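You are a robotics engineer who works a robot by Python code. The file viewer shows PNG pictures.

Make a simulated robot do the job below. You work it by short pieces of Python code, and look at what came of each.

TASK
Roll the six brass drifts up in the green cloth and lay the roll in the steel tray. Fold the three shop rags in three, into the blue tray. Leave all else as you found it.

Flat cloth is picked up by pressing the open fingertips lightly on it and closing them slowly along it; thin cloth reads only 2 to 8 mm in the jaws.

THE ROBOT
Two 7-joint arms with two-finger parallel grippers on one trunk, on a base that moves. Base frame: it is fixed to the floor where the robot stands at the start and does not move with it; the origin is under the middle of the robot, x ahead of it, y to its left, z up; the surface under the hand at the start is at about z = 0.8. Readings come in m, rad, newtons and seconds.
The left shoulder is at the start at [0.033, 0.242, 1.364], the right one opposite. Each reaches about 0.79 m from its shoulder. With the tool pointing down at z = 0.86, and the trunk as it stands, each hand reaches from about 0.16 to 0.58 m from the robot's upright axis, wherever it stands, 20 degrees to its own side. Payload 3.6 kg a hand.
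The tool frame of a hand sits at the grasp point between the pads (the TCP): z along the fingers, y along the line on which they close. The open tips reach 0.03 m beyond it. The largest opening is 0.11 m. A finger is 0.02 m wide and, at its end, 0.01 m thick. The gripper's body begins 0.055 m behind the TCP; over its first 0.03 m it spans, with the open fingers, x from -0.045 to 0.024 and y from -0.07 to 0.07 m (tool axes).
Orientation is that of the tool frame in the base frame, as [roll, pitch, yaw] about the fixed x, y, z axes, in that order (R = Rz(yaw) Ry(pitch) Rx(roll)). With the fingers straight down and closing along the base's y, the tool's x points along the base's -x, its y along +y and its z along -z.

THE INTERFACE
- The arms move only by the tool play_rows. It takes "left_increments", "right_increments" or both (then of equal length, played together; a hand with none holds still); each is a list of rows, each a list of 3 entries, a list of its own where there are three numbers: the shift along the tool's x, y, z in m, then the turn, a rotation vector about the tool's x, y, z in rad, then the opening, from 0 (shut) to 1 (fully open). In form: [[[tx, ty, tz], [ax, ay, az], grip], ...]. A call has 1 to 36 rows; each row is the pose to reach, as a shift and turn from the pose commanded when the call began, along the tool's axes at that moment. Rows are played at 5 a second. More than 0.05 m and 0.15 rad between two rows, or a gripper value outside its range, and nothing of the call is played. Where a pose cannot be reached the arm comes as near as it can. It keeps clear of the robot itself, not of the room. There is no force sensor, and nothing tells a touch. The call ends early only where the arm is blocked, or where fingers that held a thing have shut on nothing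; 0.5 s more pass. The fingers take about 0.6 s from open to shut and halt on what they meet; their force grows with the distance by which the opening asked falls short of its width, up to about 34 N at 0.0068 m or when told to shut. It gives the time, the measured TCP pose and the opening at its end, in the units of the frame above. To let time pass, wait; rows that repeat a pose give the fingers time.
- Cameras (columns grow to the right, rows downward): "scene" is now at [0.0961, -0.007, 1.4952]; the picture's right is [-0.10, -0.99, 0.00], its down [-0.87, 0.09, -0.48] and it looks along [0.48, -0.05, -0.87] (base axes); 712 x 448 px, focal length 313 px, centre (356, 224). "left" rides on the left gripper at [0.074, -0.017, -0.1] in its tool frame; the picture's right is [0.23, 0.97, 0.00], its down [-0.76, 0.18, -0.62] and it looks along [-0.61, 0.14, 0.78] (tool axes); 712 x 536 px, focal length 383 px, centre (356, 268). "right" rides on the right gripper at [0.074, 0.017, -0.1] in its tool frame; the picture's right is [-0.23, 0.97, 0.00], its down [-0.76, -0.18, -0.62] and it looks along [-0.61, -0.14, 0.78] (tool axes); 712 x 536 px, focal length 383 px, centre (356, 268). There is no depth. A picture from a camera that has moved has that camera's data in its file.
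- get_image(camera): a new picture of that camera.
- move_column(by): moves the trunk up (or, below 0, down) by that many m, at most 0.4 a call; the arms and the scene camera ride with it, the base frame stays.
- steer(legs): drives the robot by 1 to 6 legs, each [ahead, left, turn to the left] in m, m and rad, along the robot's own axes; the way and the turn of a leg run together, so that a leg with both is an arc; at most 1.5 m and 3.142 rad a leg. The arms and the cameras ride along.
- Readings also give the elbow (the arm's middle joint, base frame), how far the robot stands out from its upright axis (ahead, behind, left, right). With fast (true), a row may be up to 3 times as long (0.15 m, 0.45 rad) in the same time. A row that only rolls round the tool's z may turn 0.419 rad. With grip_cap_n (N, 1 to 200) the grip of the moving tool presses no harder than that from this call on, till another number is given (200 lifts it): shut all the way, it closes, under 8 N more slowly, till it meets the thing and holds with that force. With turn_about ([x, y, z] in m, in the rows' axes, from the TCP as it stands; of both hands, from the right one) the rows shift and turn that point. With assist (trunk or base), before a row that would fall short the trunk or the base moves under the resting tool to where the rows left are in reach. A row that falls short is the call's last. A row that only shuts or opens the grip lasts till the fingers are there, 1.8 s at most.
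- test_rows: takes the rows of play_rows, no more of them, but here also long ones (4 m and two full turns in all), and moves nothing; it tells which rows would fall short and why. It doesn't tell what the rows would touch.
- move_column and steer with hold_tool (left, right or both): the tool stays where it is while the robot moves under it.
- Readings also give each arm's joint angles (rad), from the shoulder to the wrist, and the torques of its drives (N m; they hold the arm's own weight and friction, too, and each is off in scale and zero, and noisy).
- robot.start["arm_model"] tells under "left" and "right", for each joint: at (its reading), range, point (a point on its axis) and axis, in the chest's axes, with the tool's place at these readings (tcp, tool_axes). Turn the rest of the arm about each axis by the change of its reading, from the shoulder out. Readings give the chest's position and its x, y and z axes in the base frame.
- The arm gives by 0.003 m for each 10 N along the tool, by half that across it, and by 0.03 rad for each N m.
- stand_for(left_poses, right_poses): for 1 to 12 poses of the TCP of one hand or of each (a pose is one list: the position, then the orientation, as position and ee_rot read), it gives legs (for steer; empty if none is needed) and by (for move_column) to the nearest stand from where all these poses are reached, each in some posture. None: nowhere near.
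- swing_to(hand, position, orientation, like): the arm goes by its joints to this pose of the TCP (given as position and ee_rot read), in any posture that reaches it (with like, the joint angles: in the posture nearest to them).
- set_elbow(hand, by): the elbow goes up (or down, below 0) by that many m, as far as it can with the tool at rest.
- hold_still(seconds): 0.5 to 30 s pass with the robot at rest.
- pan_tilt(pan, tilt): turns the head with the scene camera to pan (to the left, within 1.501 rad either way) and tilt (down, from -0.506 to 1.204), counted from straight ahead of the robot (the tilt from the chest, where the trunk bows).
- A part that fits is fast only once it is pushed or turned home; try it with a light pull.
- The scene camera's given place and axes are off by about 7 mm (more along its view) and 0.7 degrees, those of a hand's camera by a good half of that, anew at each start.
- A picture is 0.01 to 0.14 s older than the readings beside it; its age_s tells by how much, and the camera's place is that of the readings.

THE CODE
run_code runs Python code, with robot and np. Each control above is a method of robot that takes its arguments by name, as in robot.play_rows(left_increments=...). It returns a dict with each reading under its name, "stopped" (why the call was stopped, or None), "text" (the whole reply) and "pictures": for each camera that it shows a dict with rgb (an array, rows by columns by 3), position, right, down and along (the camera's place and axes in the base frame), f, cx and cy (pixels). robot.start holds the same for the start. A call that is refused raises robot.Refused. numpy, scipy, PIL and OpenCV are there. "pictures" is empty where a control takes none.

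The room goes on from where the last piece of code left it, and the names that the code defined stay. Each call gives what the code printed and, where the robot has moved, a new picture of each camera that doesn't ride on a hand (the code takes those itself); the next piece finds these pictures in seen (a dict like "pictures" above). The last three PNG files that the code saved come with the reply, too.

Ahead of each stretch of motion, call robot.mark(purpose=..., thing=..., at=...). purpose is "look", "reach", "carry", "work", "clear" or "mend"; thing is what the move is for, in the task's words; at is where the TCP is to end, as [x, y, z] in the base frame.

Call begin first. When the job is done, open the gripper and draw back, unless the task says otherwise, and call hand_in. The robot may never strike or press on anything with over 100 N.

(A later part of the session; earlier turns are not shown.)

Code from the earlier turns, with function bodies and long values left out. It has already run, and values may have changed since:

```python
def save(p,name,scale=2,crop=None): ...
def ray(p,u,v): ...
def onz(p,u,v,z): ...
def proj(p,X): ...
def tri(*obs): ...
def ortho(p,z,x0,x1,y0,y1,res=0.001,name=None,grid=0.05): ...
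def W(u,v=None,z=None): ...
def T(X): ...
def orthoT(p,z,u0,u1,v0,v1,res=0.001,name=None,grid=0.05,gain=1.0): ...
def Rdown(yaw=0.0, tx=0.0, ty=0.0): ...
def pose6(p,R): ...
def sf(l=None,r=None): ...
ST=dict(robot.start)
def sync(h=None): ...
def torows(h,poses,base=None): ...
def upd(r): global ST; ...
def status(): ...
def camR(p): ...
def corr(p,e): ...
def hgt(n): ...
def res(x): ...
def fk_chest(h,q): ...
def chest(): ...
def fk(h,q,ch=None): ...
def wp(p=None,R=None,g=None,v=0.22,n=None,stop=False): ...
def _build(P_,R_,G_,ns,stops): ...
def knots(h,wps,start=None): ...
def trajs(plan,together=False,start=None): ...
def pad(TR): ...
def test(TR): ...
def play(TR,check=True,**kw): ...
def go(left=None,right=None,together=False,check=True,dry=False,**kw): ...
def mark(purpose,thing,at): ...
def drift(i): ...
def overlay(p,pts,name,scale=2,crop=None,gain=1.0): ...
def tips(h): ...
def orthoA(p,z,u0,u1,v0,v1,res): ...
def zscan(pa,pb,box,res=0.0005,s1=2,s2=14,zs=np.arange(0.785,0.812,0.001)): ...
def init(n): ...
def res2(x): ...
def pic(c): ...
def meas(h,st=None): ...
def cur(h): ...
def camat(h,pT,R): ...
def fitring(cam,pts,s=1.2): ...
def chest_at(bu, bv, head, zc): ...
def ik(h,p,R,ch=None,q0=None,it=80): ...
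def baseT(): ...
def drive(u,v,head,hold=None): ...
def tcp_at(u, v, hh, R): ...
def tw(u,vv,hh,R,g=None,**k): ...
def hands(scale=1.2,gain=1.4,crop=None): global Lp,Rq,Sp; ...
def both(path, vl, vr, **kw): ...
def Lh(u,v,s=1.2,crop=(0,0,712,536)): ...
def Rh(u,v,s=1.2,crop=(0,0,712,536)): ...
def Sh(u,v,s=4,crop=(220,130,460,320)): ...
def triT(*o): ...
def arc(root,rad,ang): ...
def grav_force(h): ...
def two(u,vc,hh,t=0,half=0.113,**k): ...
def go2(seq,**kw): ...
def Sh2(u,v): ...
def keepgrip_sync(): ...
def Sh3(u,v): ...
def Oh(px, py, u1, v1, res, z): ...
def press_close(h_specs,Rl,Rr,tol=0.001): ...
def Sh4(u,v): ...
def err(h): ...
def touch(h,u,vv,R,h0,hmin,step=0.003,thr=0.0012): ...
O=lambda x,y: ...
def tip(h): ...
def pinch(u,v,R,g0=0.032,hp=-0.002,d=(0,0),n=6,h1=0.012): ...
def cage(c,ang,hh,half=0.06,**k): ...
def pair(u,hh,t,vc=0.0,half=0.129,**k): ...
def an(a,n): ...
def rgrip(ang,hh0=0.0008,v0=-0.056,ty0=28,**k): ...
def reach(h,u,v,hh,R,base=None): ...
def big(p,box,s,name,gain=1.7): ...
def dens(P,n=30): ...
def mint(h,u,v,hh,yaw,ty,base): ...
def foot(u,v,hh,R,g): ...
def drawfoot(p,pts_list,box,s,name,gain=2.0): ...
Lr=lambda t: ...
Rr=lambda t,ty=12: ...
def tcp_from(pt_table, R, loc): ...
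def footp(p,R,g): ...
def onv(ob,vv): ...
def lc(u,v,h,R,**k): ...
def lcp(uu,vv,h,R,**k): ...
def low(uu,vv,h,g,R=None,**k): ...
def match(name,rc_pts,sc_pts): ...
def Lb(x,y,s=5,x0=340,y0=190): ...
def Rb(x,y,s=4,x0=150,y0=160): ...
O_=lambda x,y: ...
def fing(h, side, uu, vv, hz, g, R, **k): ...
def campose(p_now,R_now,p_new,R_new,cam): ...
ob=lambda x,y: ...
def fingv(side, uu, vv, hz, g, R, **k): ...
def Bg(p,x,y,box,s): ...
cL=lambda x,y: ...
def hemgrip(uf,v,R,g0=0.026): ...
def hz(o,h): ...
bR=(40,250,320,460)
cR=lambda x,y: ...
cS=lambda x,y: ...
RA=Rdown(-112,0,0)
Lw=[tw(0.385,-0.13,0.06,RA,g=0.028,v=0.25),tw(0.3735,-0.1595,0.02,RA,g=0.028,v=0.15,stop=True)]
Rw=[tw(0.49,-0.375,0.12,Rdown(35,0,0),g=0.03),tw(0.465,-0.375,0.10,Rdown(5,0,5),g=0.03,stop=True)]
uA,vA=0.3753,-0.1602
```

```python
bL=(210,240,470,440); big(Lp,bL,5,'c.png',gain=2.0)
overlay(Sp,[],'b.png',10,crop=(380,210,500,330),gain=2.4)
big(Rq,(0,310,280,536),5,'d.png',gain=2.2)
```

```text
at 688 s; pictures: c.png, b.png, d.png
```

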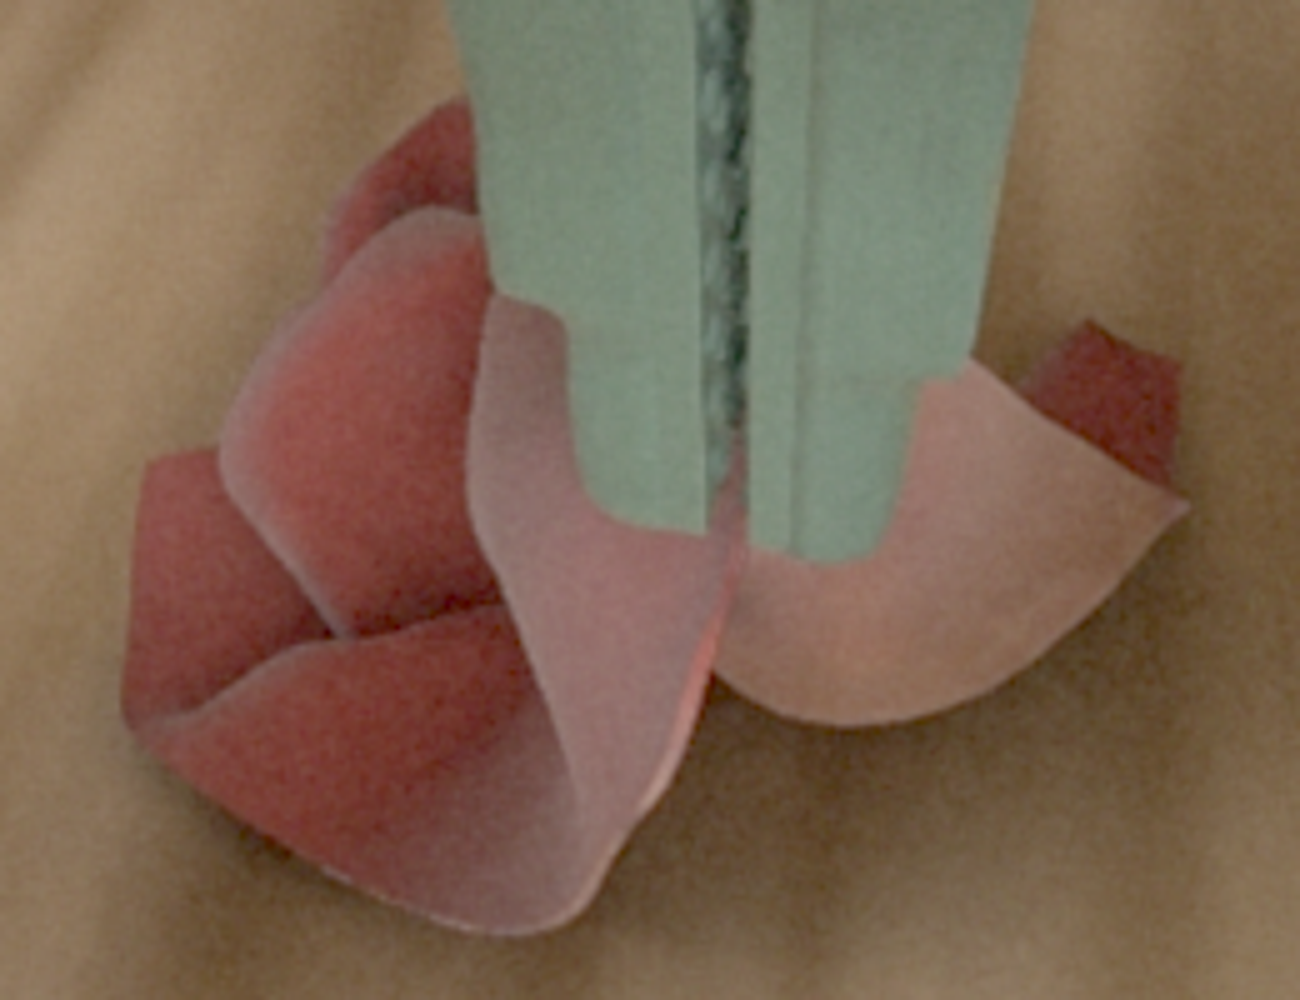

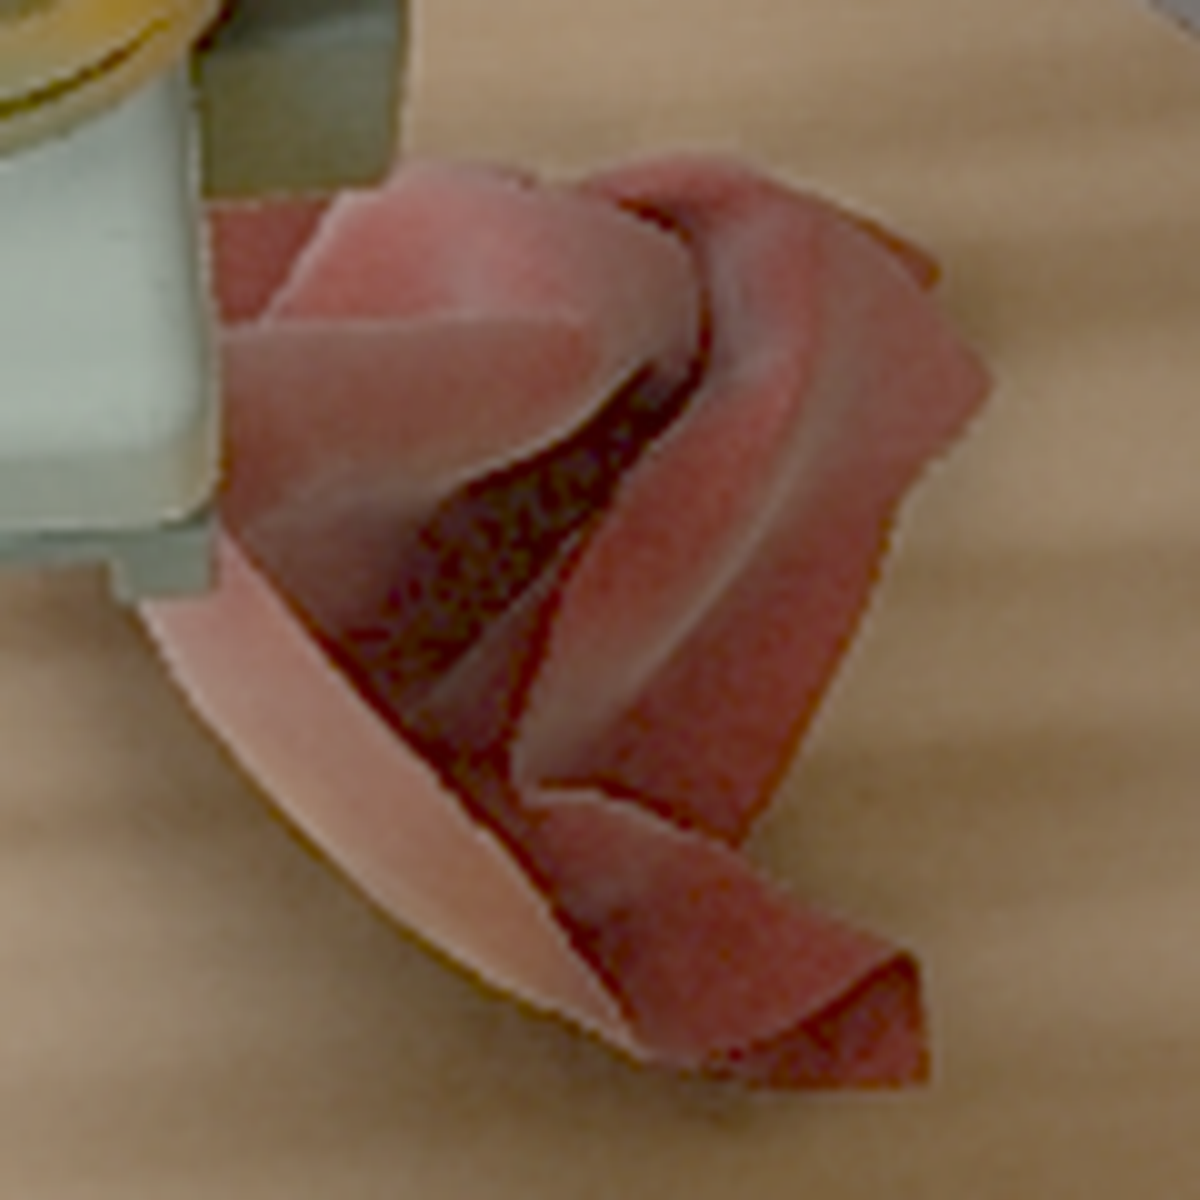

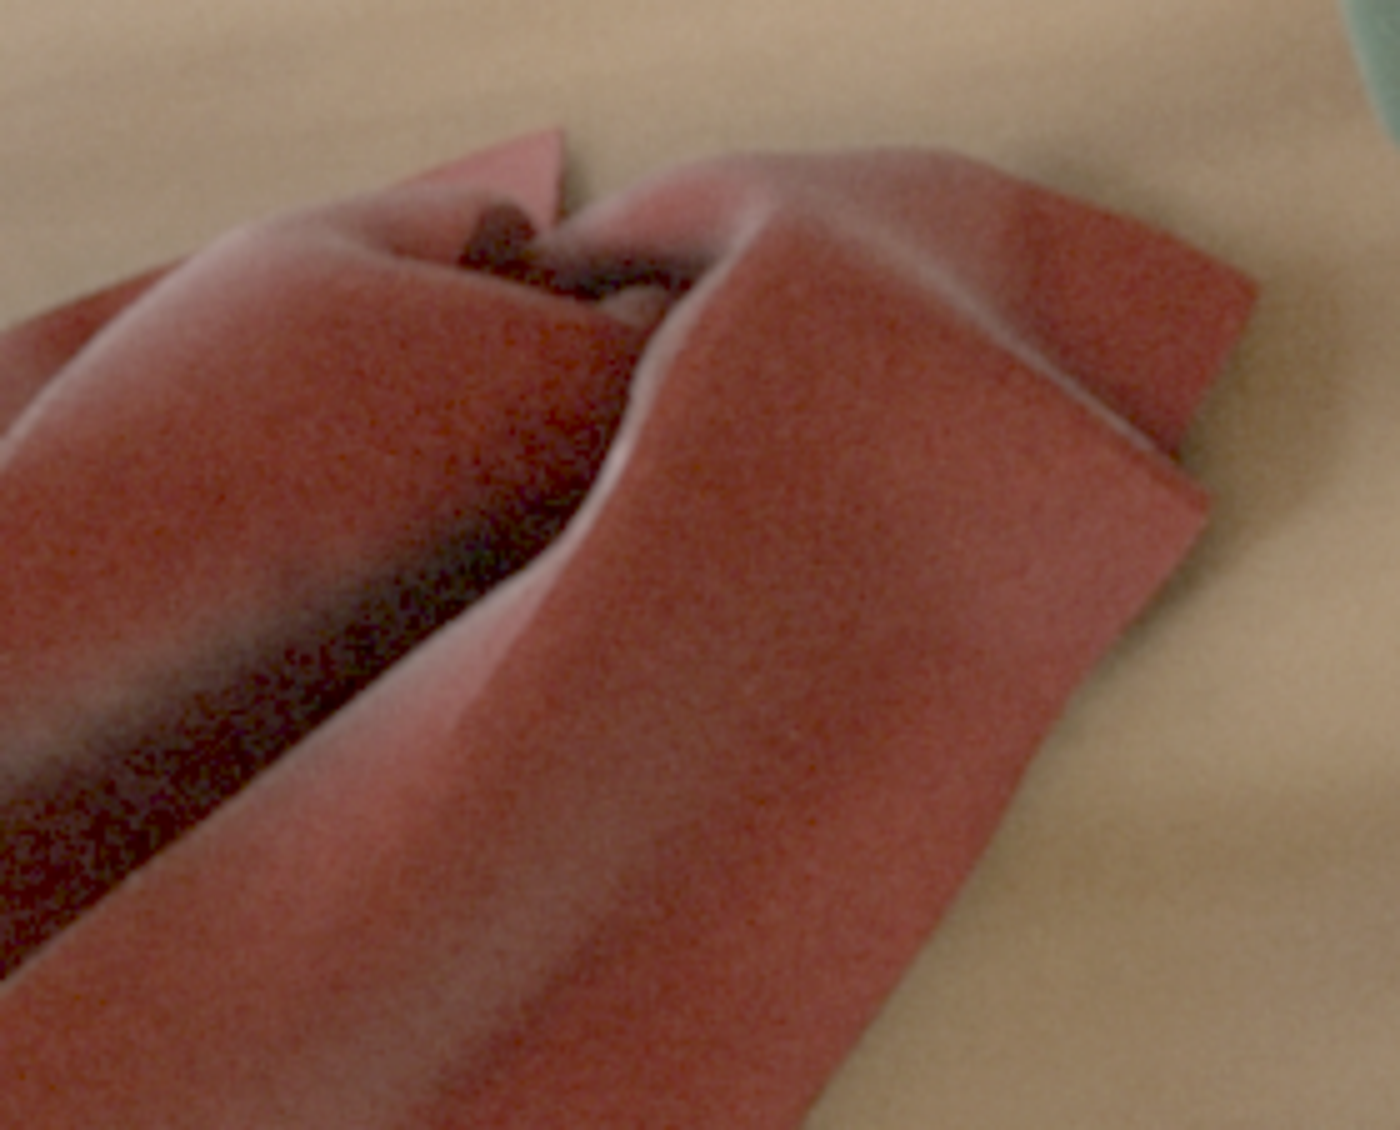

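```python
cL=lambda x,y:Bg(Lp,x,y,bL,5); cS=lambda x,y:(Sp,380+x/10,210+y/10)
print('C',triT(cL(1180,362),cS(930,1085)))
print('fold tip',triT(cL(1088,320),cS(910,955)))
print('edge low',triT(cL(1190,508),cS(650,1060)))
print('C edge',hz(cS(740,1090),0.002))
print('B',hz(cL(148,462),0.003))
```

```text
C (array([ 0.3461, -0.2652, -0.0049]), [1.7, 1.2])
fold tip (array([ 0.3659, -0.2637,  0.006 ]), [1.6, 1.2])
edge low (array([ 0.3507, -0.2106,  0.0207]), [1.7, 1.0])
C edge [ 0.346  -0.2288]
B [ 0.5377 -0.2065]
at 688 s; pictures: none, as the robot has not moved
```

```python
RC=Rdown(-10,0,0)
mark('reach','red shop rag',(0.348,-0.262,0.832))
go(right=[tw(0.39,-0.32,0.06,Rdown(-4,0,2),g=0.028,v=0.2),tw(0.348,-0.266,0.022,RC,g=0.028,v=0.15,stop=True)])
status(); hands()
drawfoot(Rq,[(foot(0.348,-0.264,0.0,RC,0.028),(255,0,255))],(150,150,510,450),3.5,'c.png',gain=2.3)
```

```text
NOT PLAYED 6 right hand would fall short: row 4, 5, 6 (row 4: joint 4 at its end (1 is at the shoulder); short by 0.01 m and 0.017 rad; the last pose is in reach with the trunk moved by 0.05 m; with assist the robot looks for a place from which the rows are in reach)
Traceback (most recent call last):
  File "code255", line 3, in <module>
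    go(right=[tw(0.39,-0.32,0.06,Rdown(-4,0,2),g=0.028,v=0.2),tw(0.348,-0.266,0.022,RC,g=0.028,v=0.15,stop=True)])
    ~~^^^^^^^^^^^^^^^^^^^^^^^^^^^^^^^^^^^^^^^^^^^^^^^^^^^^^^^^^^^^^^^^^^^^^^^^^^^^^^^^^^^^^^^^^^^^^^^^^^^^^^^^^^^^
  File "code10", line 69, in go
    return play(TR,check,**kw)
  File "code10", line 55, in play
    if not ok: print('NOT PLAYED',n,txt); raise RuntimeError('unreachable')
                                          ^^^^^^^^^^^^^^^^^^^^^^^^^^^^^^^^^
RuntimeError: unreachable
at 688 s; pictures: scene
```

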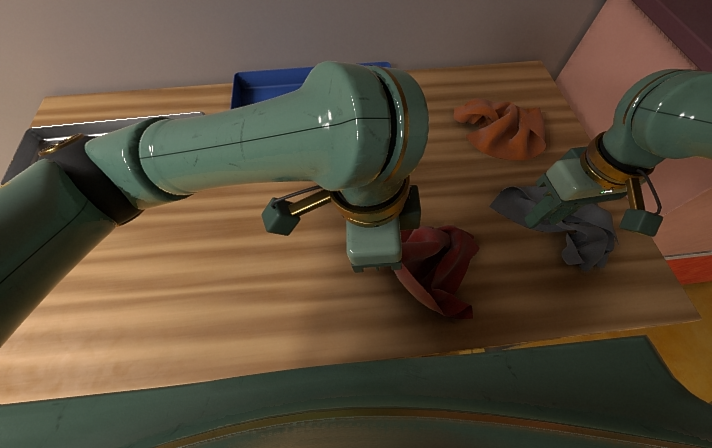

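```python
RC=Rdown(-10,9,0)
go(right=[tw(0.39,-0.32,0.06,Rdown(-4,8,2),g=0.028,v=0.2),tw(0.351,-0.266,0.02,RC,g=0.028,v=0.15,stop=True)])
status(); hands()
drawfoot(Rq,[(foot(0.349,-0.264,0.0,RC,0.028),(255,0,255))],(150,150,510,450),3.5,'c.png',gain=2.3)
```

```text
left T [ 0.4147 -0.1001  0.9985] open 0.0016 err [-0.3  0.7  0.4] ang 0.004 q [1.237, 0.066, -1.297, 2.087, 2.091, -2.358, 1.108]
right T [ 0.3563 -0.2662  0.8532] open 0.0273 err [ 0.6 -0.2  0. ] ang 0.001 q [1.065, 1.077, -1.651, 2.426, 1.567, -1.712, 2.084]
base T [ 0.123 -0.042] head -0.8 chest [ 0.166 -0.04   1.214] t 690.3
at 690 s; pictures: scene, h.png, c.png
```

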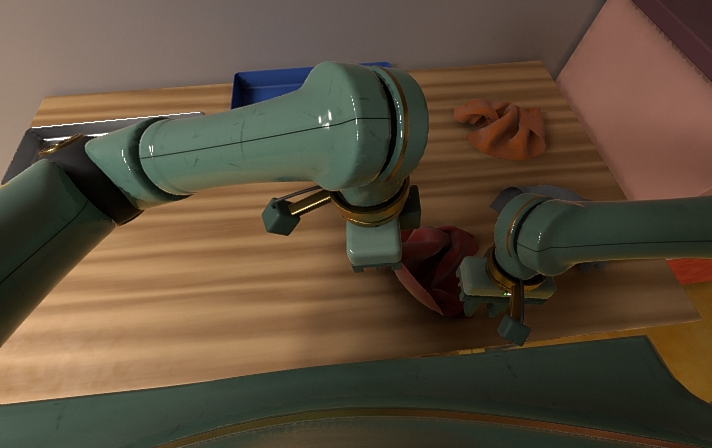

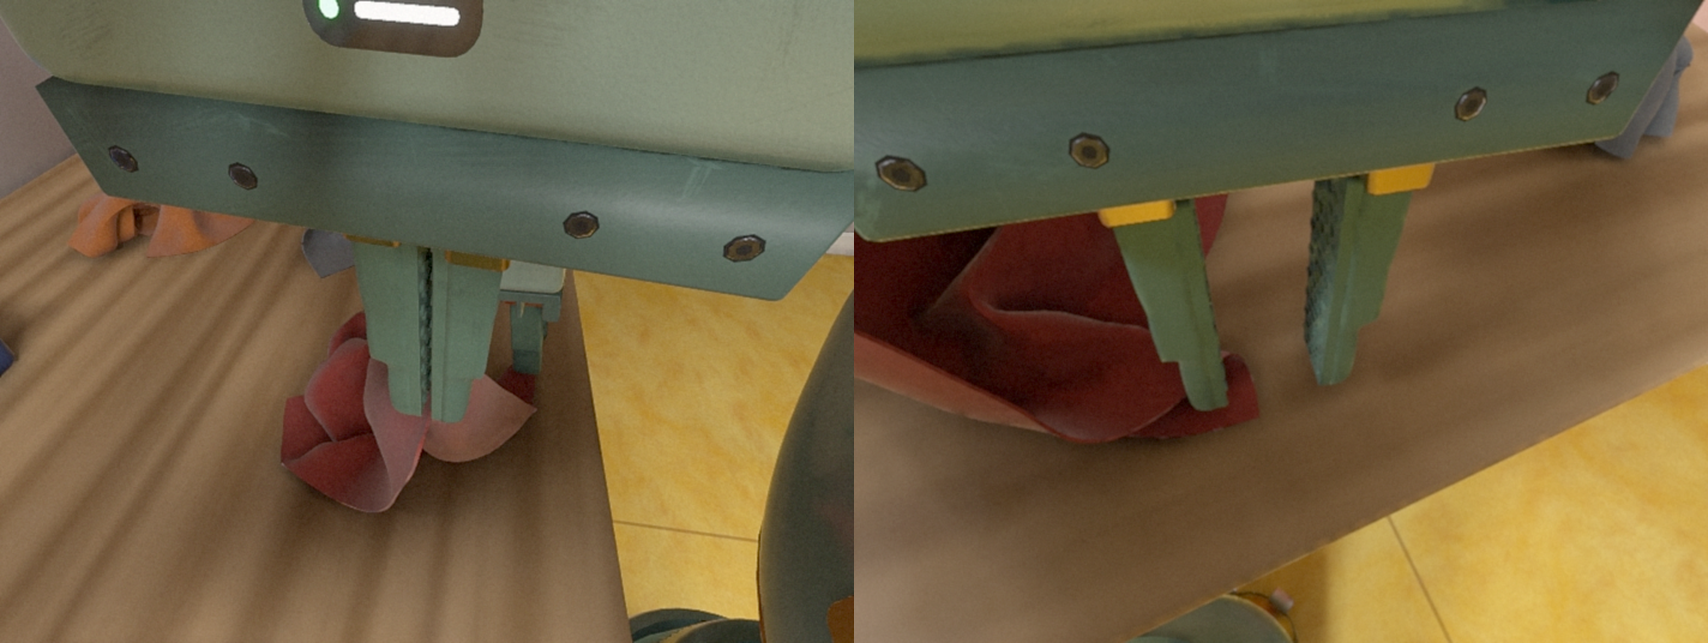

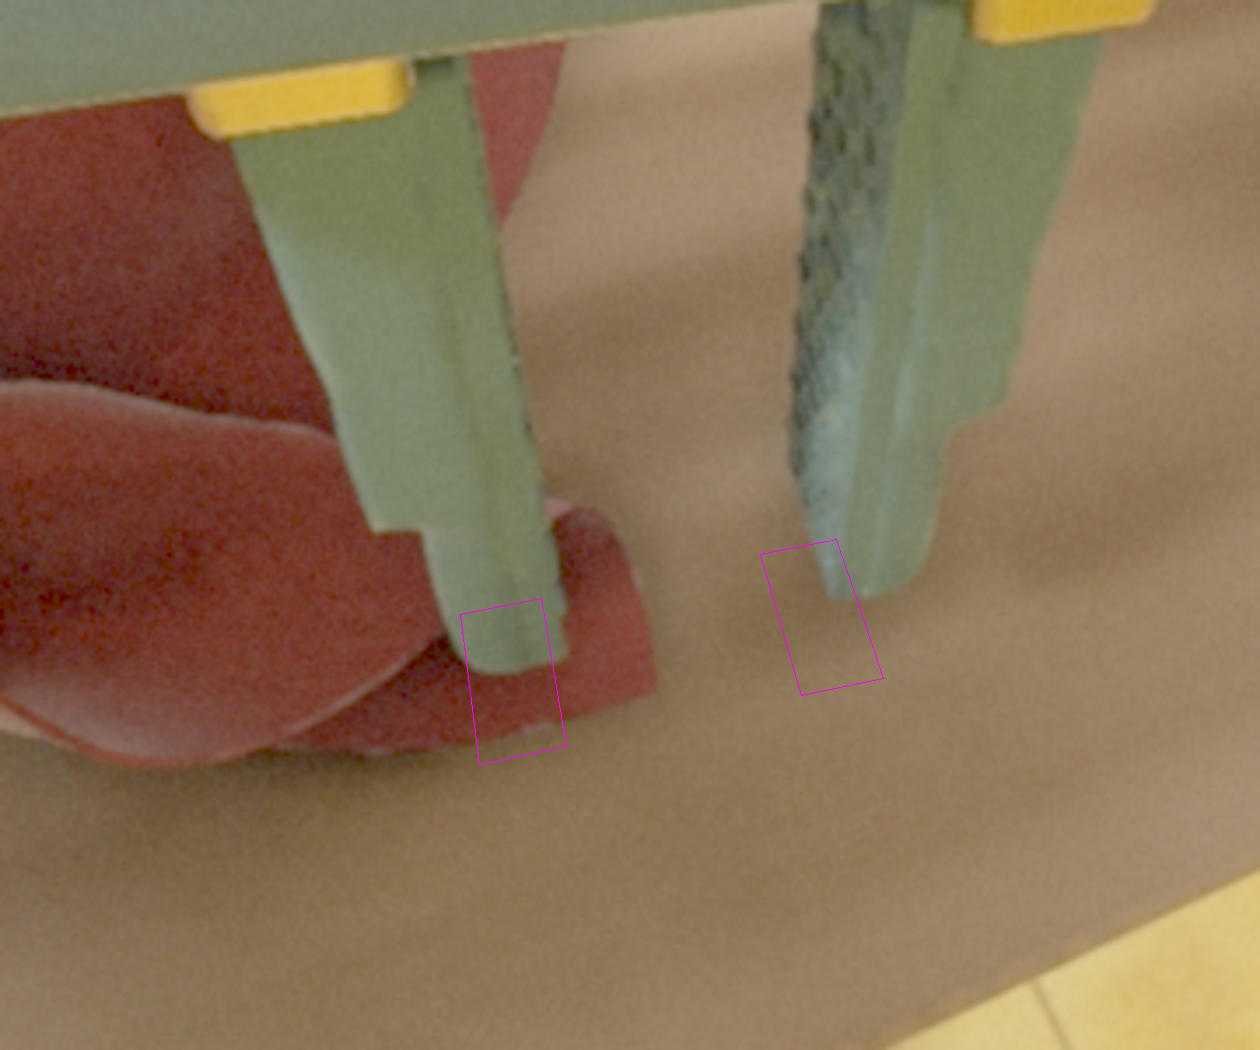

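```python
go(right=[fingv(+1,0.3515,-0.2478,0.0006,0.026,RC,n=4,stop=True),fingv(+1,0.3512,-0.2495,0.0006,0.004,RC,n=5),fingv(+1,0.351,-0.2505,0.001,0.0,RC,n=2,stop=True)])
status(); hands()
```

```text
left T [ 0.4145 -0.1     0.9985] open 0.0016 err [-0.5  0.8  0.4] ang 0.004 q [1.237, 0.066, -1.297, 2.087, 2.093, -2.358, 1.108]
right T [ 0.3564 -0.2499  0.8348] open 0.0 err [0.7 0.6 2.2] ang 0.005 q [1.058, 0.997, -1.698, 2.377, 1.508, -1.688, 2.119]
base T [ 0.123 -0.042] head -0.8 chest [ 0.166 -0.04   1.214] t 693.5
at 694 s; pictures: scene, h.png
```

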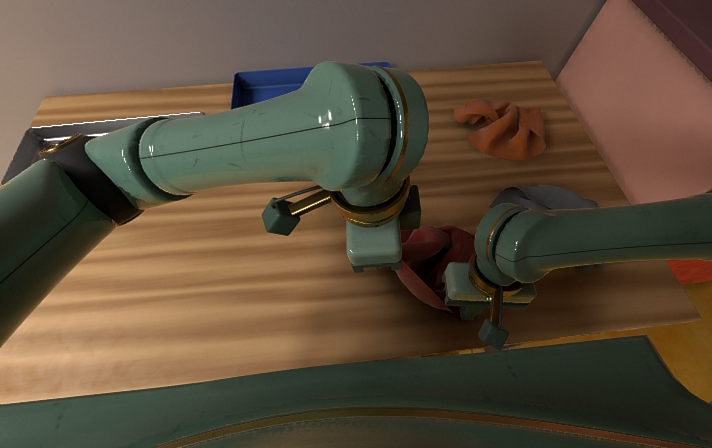

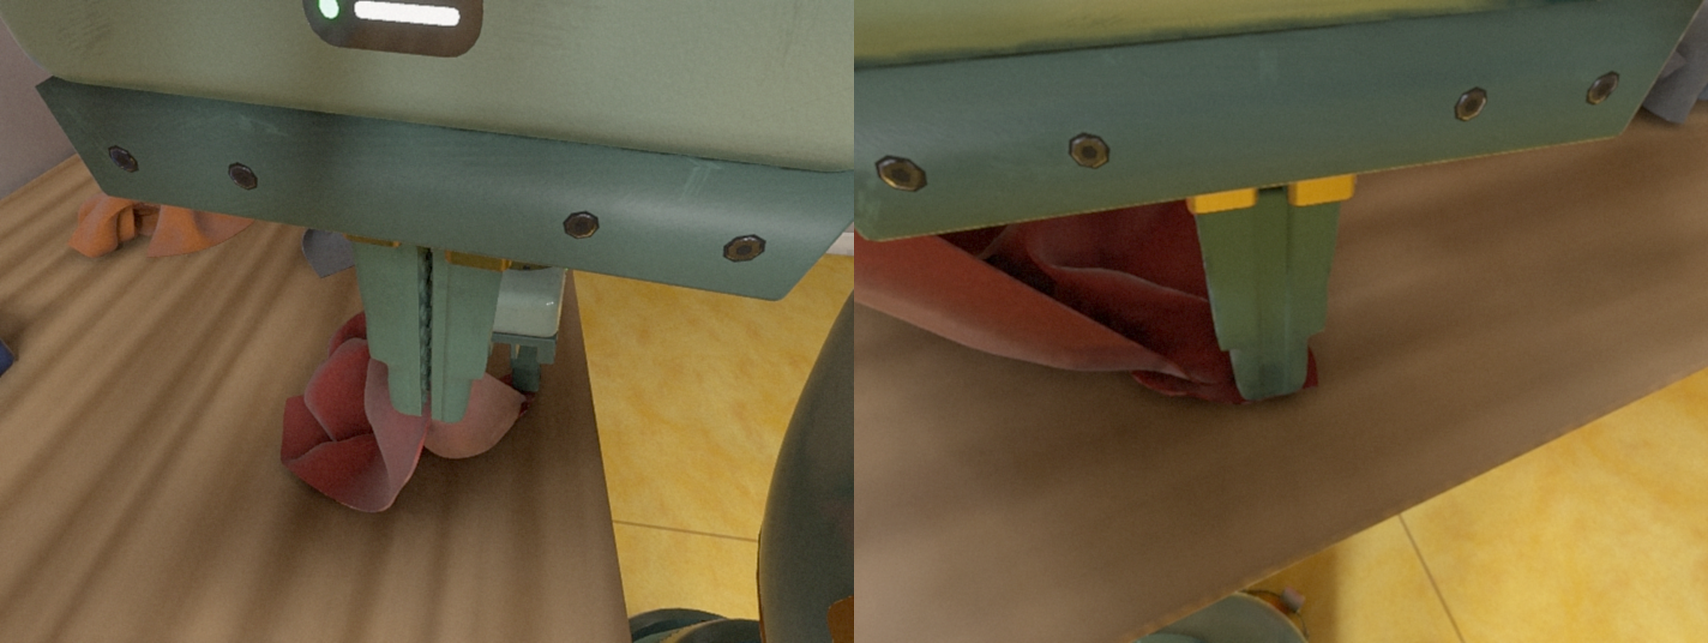

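```python
mark('mend','red shop rag',(0.352,-0.262,0.845))
RC=Rdown(-10,7,7)
go(right=[fingv(+1,0.351,-0.2505,0.006,0.0,Rdown(-10,9,0),n=1),fingv(+1,0.350,-0.249,0.014,0.026,RC,n=2,stop=True)])
status(); hands()
drawfoot(Rq,[(footp(T(fingv(+1,0.350,-0.249,0.003,0.026,RC)['p']),RC,0.026),(255,0,255))],(150,150,510,450),3.5,'c.png',gain=2.3)
```

```text
left T [ 0.4147 -0.1     0.9985] open 0.0016 err [-0.3  0.8  0.4] ang 0.004 q [1.237, 0.066, -1.297, 2.087, 2.093, -2.358, 1.108]
right T [ 0.3519 -0.2649  0.8444] open 0.0254 err [0.7 0.4 0.1] ang 0.001 q [1.007, 1.162, -1.646, 2.435, 1.424, -1.489, 1.932]
base T [ 0.123 -0.042] head -0.8 chest [ 0.166 -0.04   1.214] t 694.6
at 695 s; pictures: scene, h.png, c.png
```

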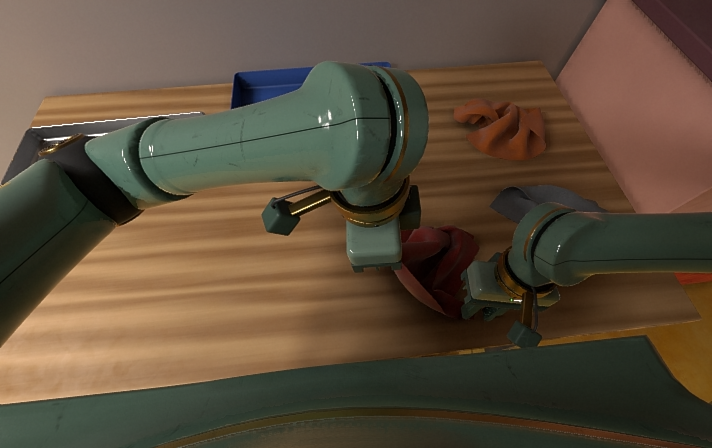

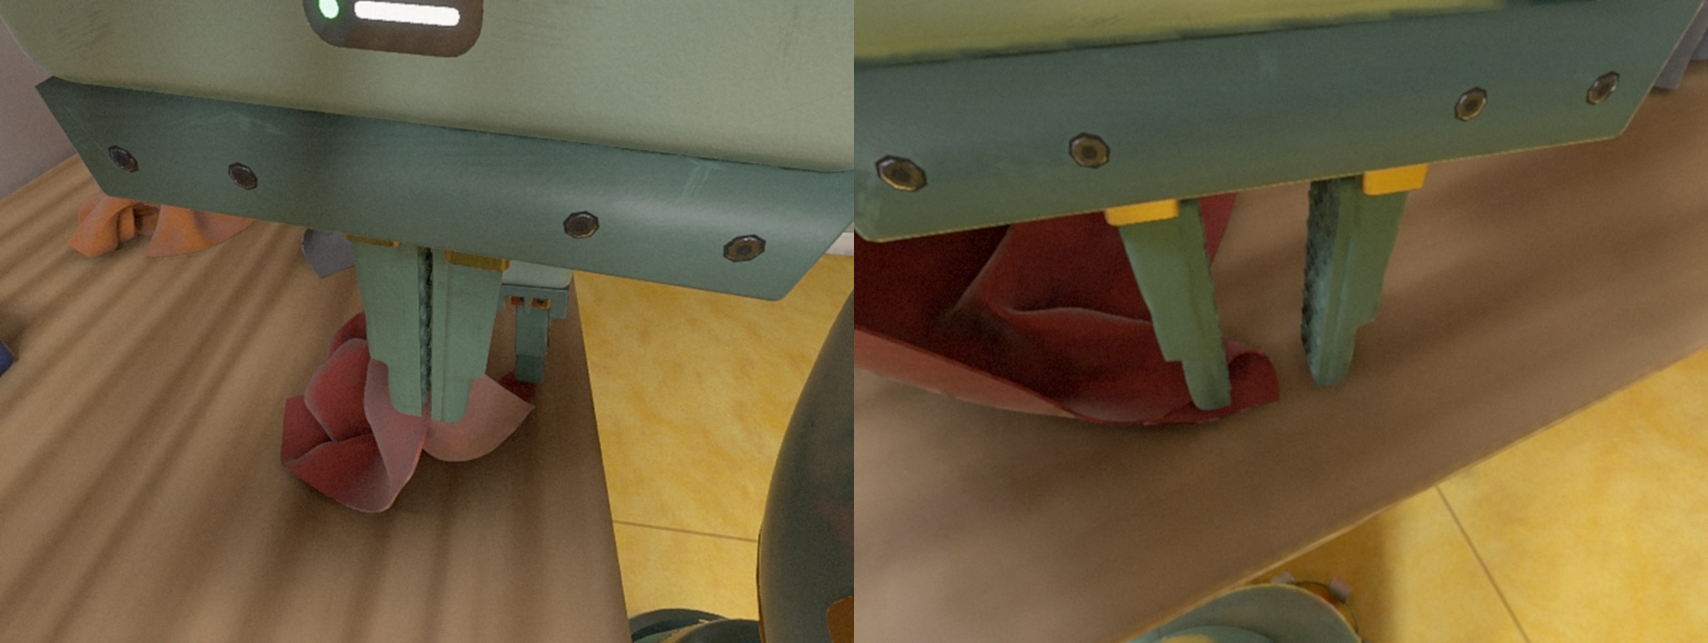

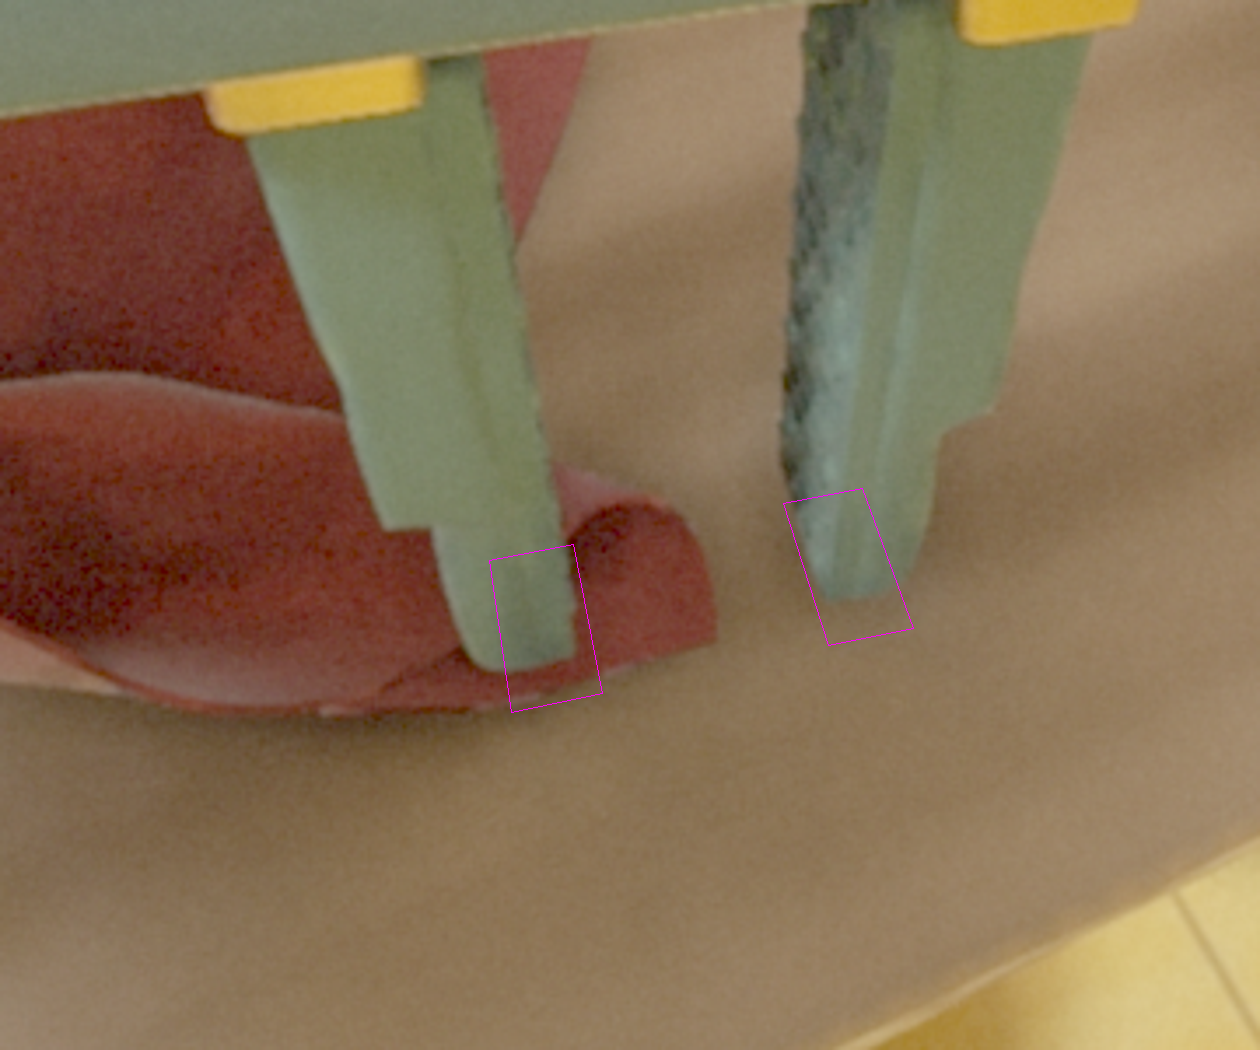

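```python
RC=Rdown(-10,8,3)
go(right=[fingv(+1,0.3425,-0.2485,0.011,0.025,RC,n=2),fingv(+1,0.3425,-0.2485,0.006,0.025,RC,n=1),fingv(+1,0.3495,-0.2495,0.004,0.025,RC,n=2),
          fingv(+1,0.350,-0.2497,0.0003,0.025,RC,n=2,stop=True)])
status(); hands()
big(Rq,(150,150,510,450),3.5,'c.png',gain=2.3)
```

```text
left T [ 0.4144 -0.1     0.9986] open 0.0016 err [-0.6  0.8  0.5] ang 0.004 q [1.237, 0.066, -1.297, 2.087, 2.091, -2.358, 1.108]
right T [ 0.3524 -0.2631  0.834 ] open 0.0254 err [0.5 0.5 2.4] ang 0.002 q [1.014, 1.089, -1.67, 2.398, 1.445, -1.588, 2.014]
base T [ 0.123 -0.042] head -0.8 chest [ 0.166 -0.04   1.214] t 696.1
at 696 s; pictures: scene, h.png, c.png
```

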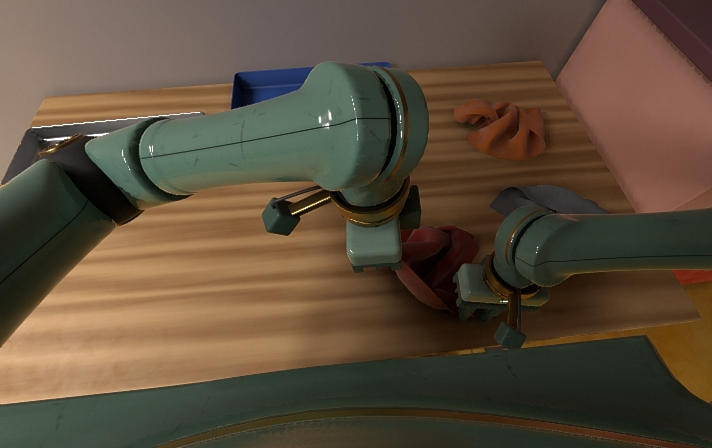

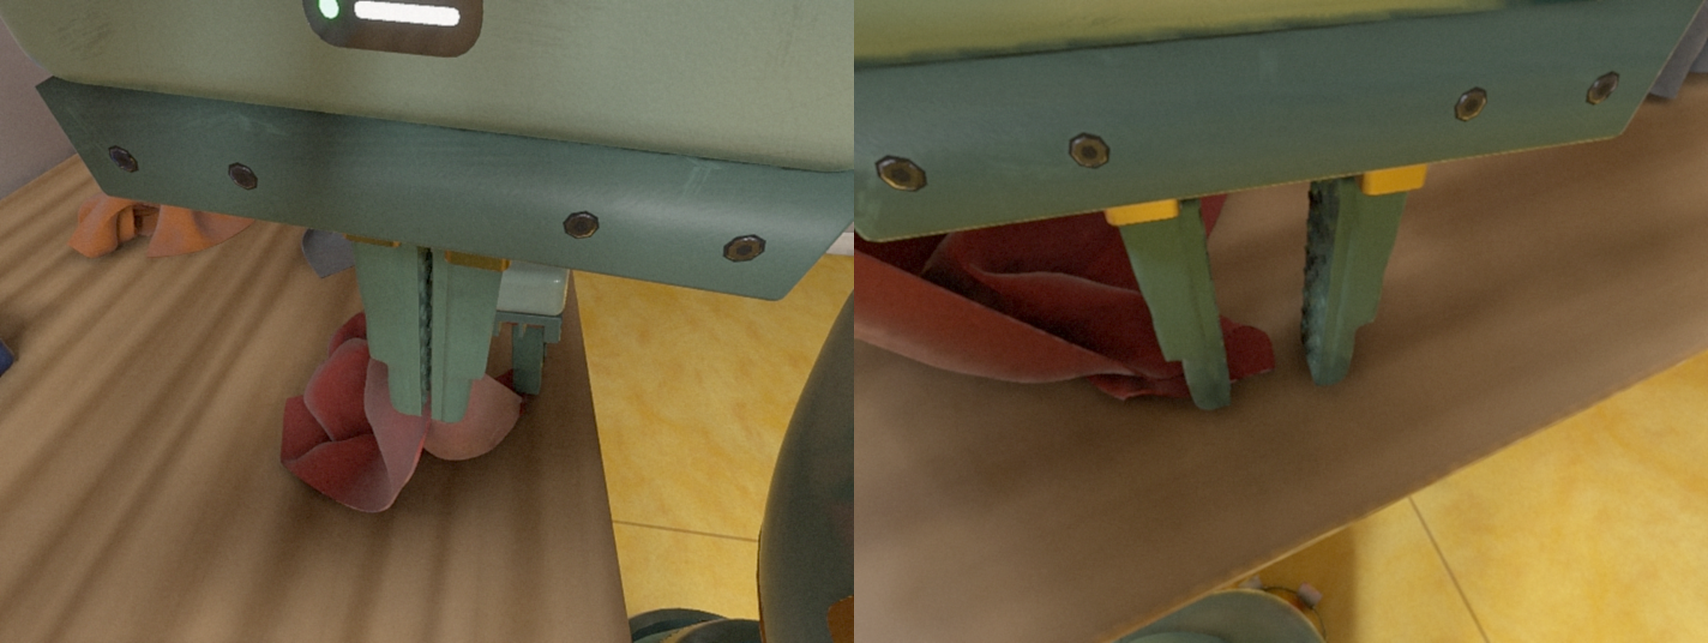

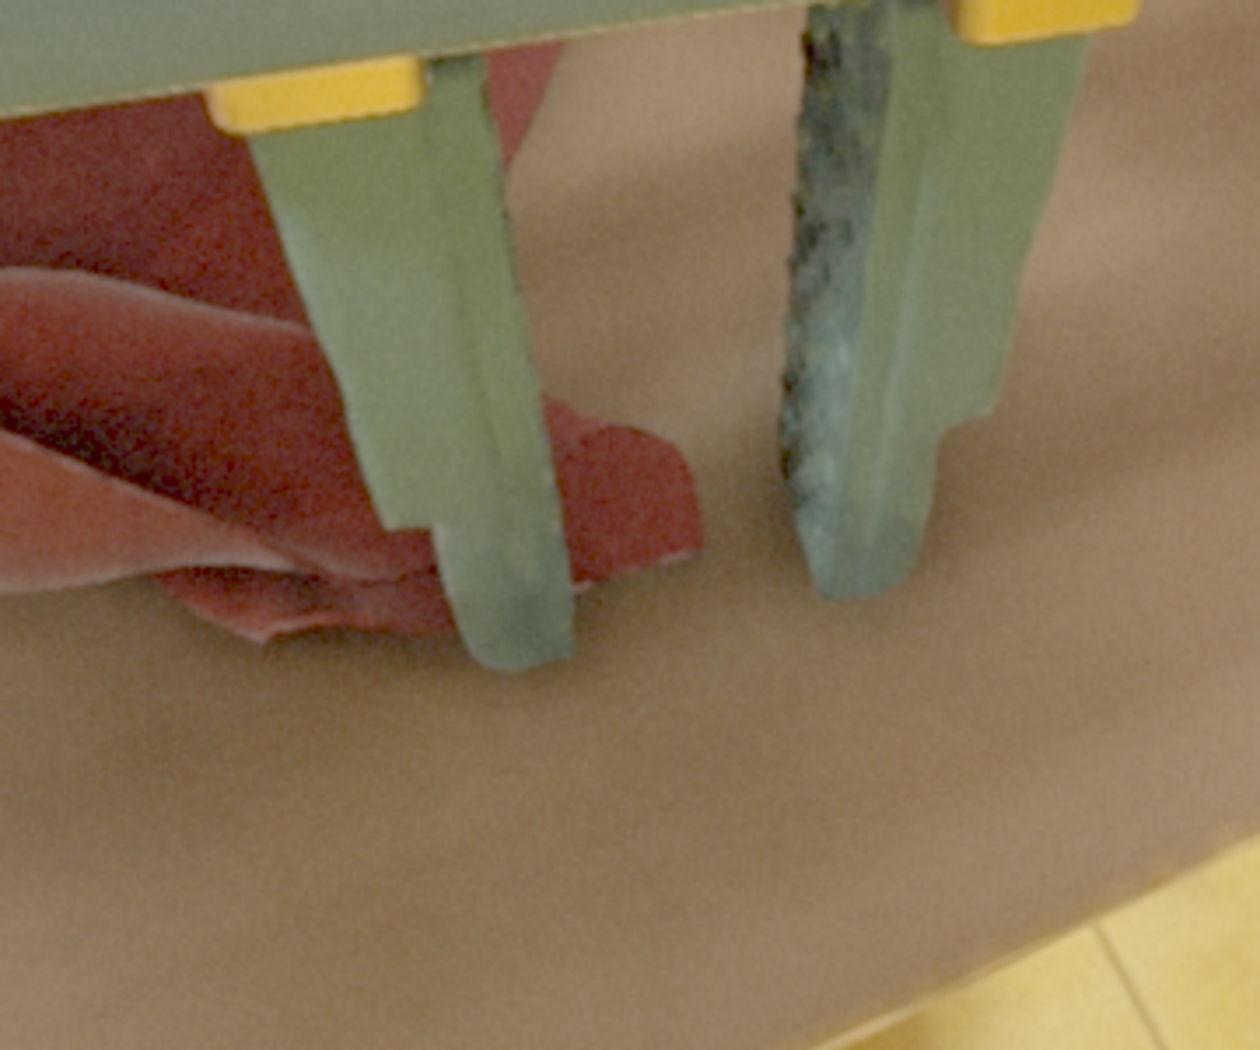

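```python
RC=Rdown(-10,8,6)
go(right=[fingv(+1,0.3505,-0.2545,0.0,0.014,RC,n=3),fingv(+1,0.3505,-0.2585,0.0,0.004,RC,n=3),fingv(+1,0.3505,-0.260,0.001,0.0,RC,n=2,stop=True)])
status(); hands()
big(Rq,(150,150,510,450),3.5,'c.png',gain=2.3)
```

```text
left T [ 0.4146 -0.1001  0.9985] open 0.0016 err [-0.4  0.8  0.4] ang 0.004 q [1.237, 0.066, -1.297, 2.087, 2.093, -2.358, 1.108]
right T [ 0.3545 -0.2625  0.834 ] open 0.0 err [-0.2  0.6  1.5] ang 0.004 q [0.997, 1.126, -1.649, 2.393, 1.429, -1.501, 1.932]
base T [ 0.123 -0.042] head -0.8 chest [ 0.166 -0.04   1.214] t 698.6
at 699 s; pictures: scene, h.png, c.png
```

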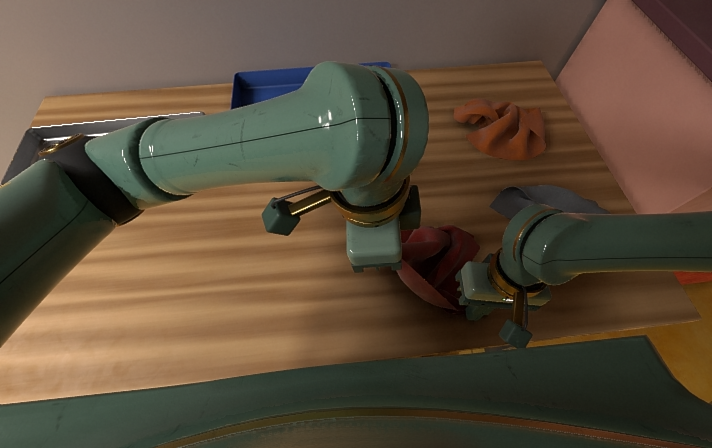

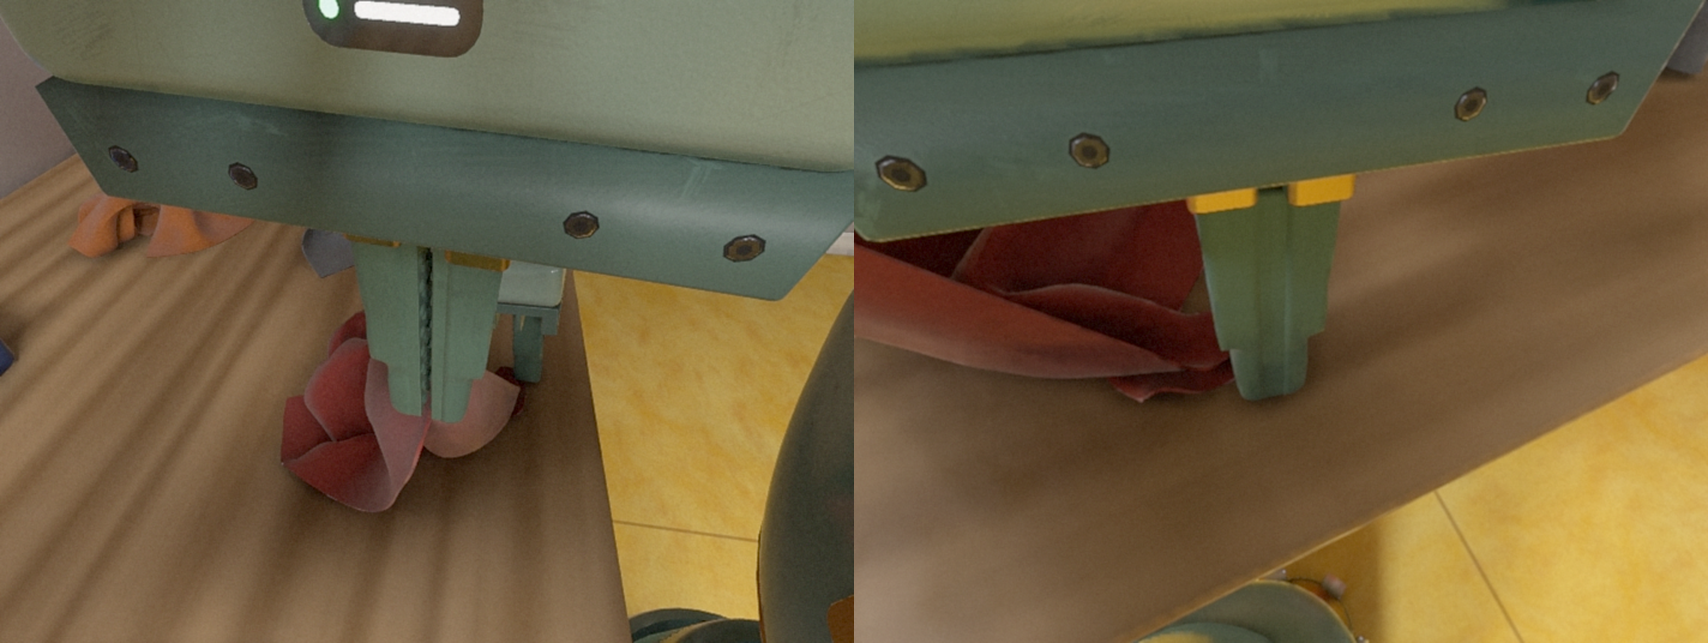

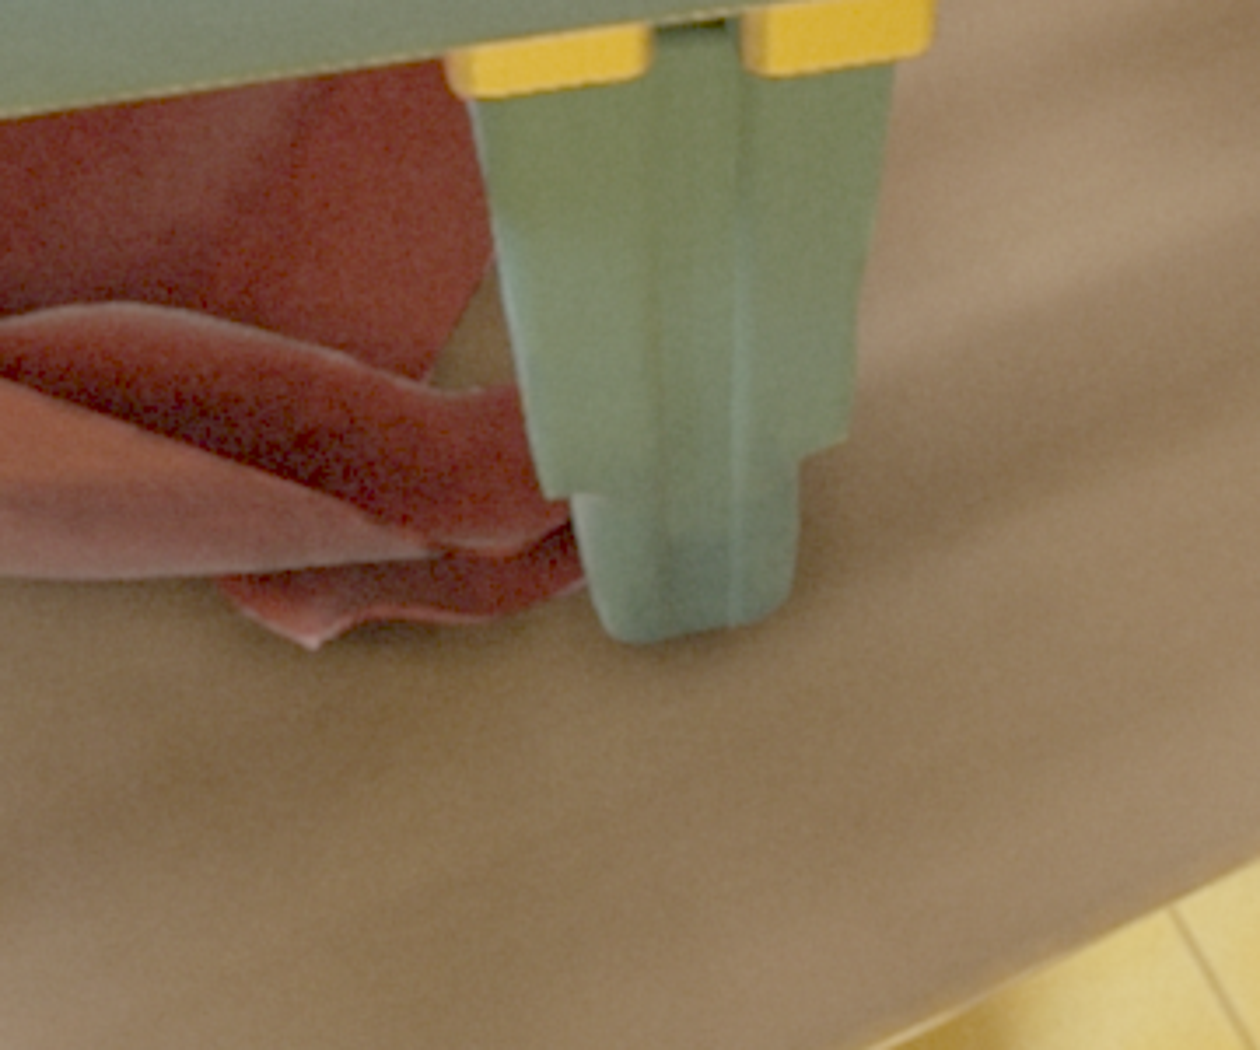

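```python
for u,v,hh in ((0.58,-0.02,0.44),(0.62,-0.02,0.44),(0.62,-0.08,0.44),(0.55,-0.05,0.44)):
    for tx,ty in ((-30,0),(-45,0),(-60,0),(-45,-20),(-75,0)):
        q,e,_=reach('left',u,v,hh,Rdown(-90,tx,ty)); print(u,v,hh,tx,ty,round(float(e),3),np.round(q,2))
```

```text
0.58 -0.02 0.44 -30 0 0.0 [ 1.99  0.24 -1.14  1.81  2.51 -2.63  1.02]
0.58 -0.02 0.44 -45 0 0.0 [ 1.97  0.26 -1.18  2.02  2.31 -2.65  1.13]
0.58 -0.02 0.44 -60 0 0.0 [ 1.98  0.26 -1.28  2.19  2.11 -2.7   1.27]
0.58 -0.02 0.44 -45 -20 0.0 [ 1.59  0.29 -0.77  2.16  2.09 -2.59  0.81]
0.58 -0.02 0.44 -75 0 0.0 [ 2.02  0.25 -1.47  2.32  1.91 -2.78  1.45]
0.62 -0.02 0.44 -30 0 0.0 [ 1.92  0.2  -1.09  1.68  2.42 -2.68  0.91]
0.62 -0.02 0.44 -45 0 0.0 [ 1.86  0.23 -1.1   1.9   2.19 -2.7   1.  ]
0.62 -0.02 0.44 -60 0 0.0 [ 1.8   0.24 -1.17  2.09  1.95 -2.76  1.09]
0.62 -0.02 0.44 -45 -20 0.0 [ 1.5   0.21 -0.68  2.04  1.97 -2.62  0.64]
0.62 -0.02 0.44 -75 0 0.0 [ 1.73  0.25 -1.27  2.22  1.65 -2.82  1.14]
0.62 -0.08 0.44 -30 0 0.0 [ 1.92  0.02 -1.1   1.51  2.34 -2.67  0.91]
0.62 -0.08 0.44 -45 0 0.0 [ 1.87  0.04 -1.13  1.74  2.12 -2.7   1.01]
0.62 -0.08 0.44 -60 0 0.0 [ 1.82  0.06 -1.21  1.92  1.9  -2.75  1.1 ]
0.62 -0.08 0.44 -45 -20 0.0 [ 1.51  0.04 -0.74  1.92  1.85 -2.63  0.66]
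0.62 -0.08 0.44 -75 0 0.0 [ 1.78  0.07 -1.33  2.05  1.63 -2.8   1.17]
0.55 -0.05 0.44 -30 0 0.0 [ 2.05  0.16 -1.18  1.82  2.54 -2.59  1.1 ]
0.55 -0.05 0.44 -45 0 0.0 [ 2.06  0.16 -1.23  2.01  2.36 -2.61  1.23]
0.55 -0.05 0.44 -60 0 0.0 [ 2.11  0.15 -1.35  2.17  2.19 -2.66  1.39]
0.55 -0.05 0.44 -45 -20 0.0 [ 1.7   0.23 -0.88  2.19  2.12 -2.57  0.97]
0.55 -0.05 0.44 -75 0 0.0 [ 2.2   0.11 -1.55  2.29  2.04 -2.71  1.61]
at 699 s; pictures: none, as the robot has not moved
```

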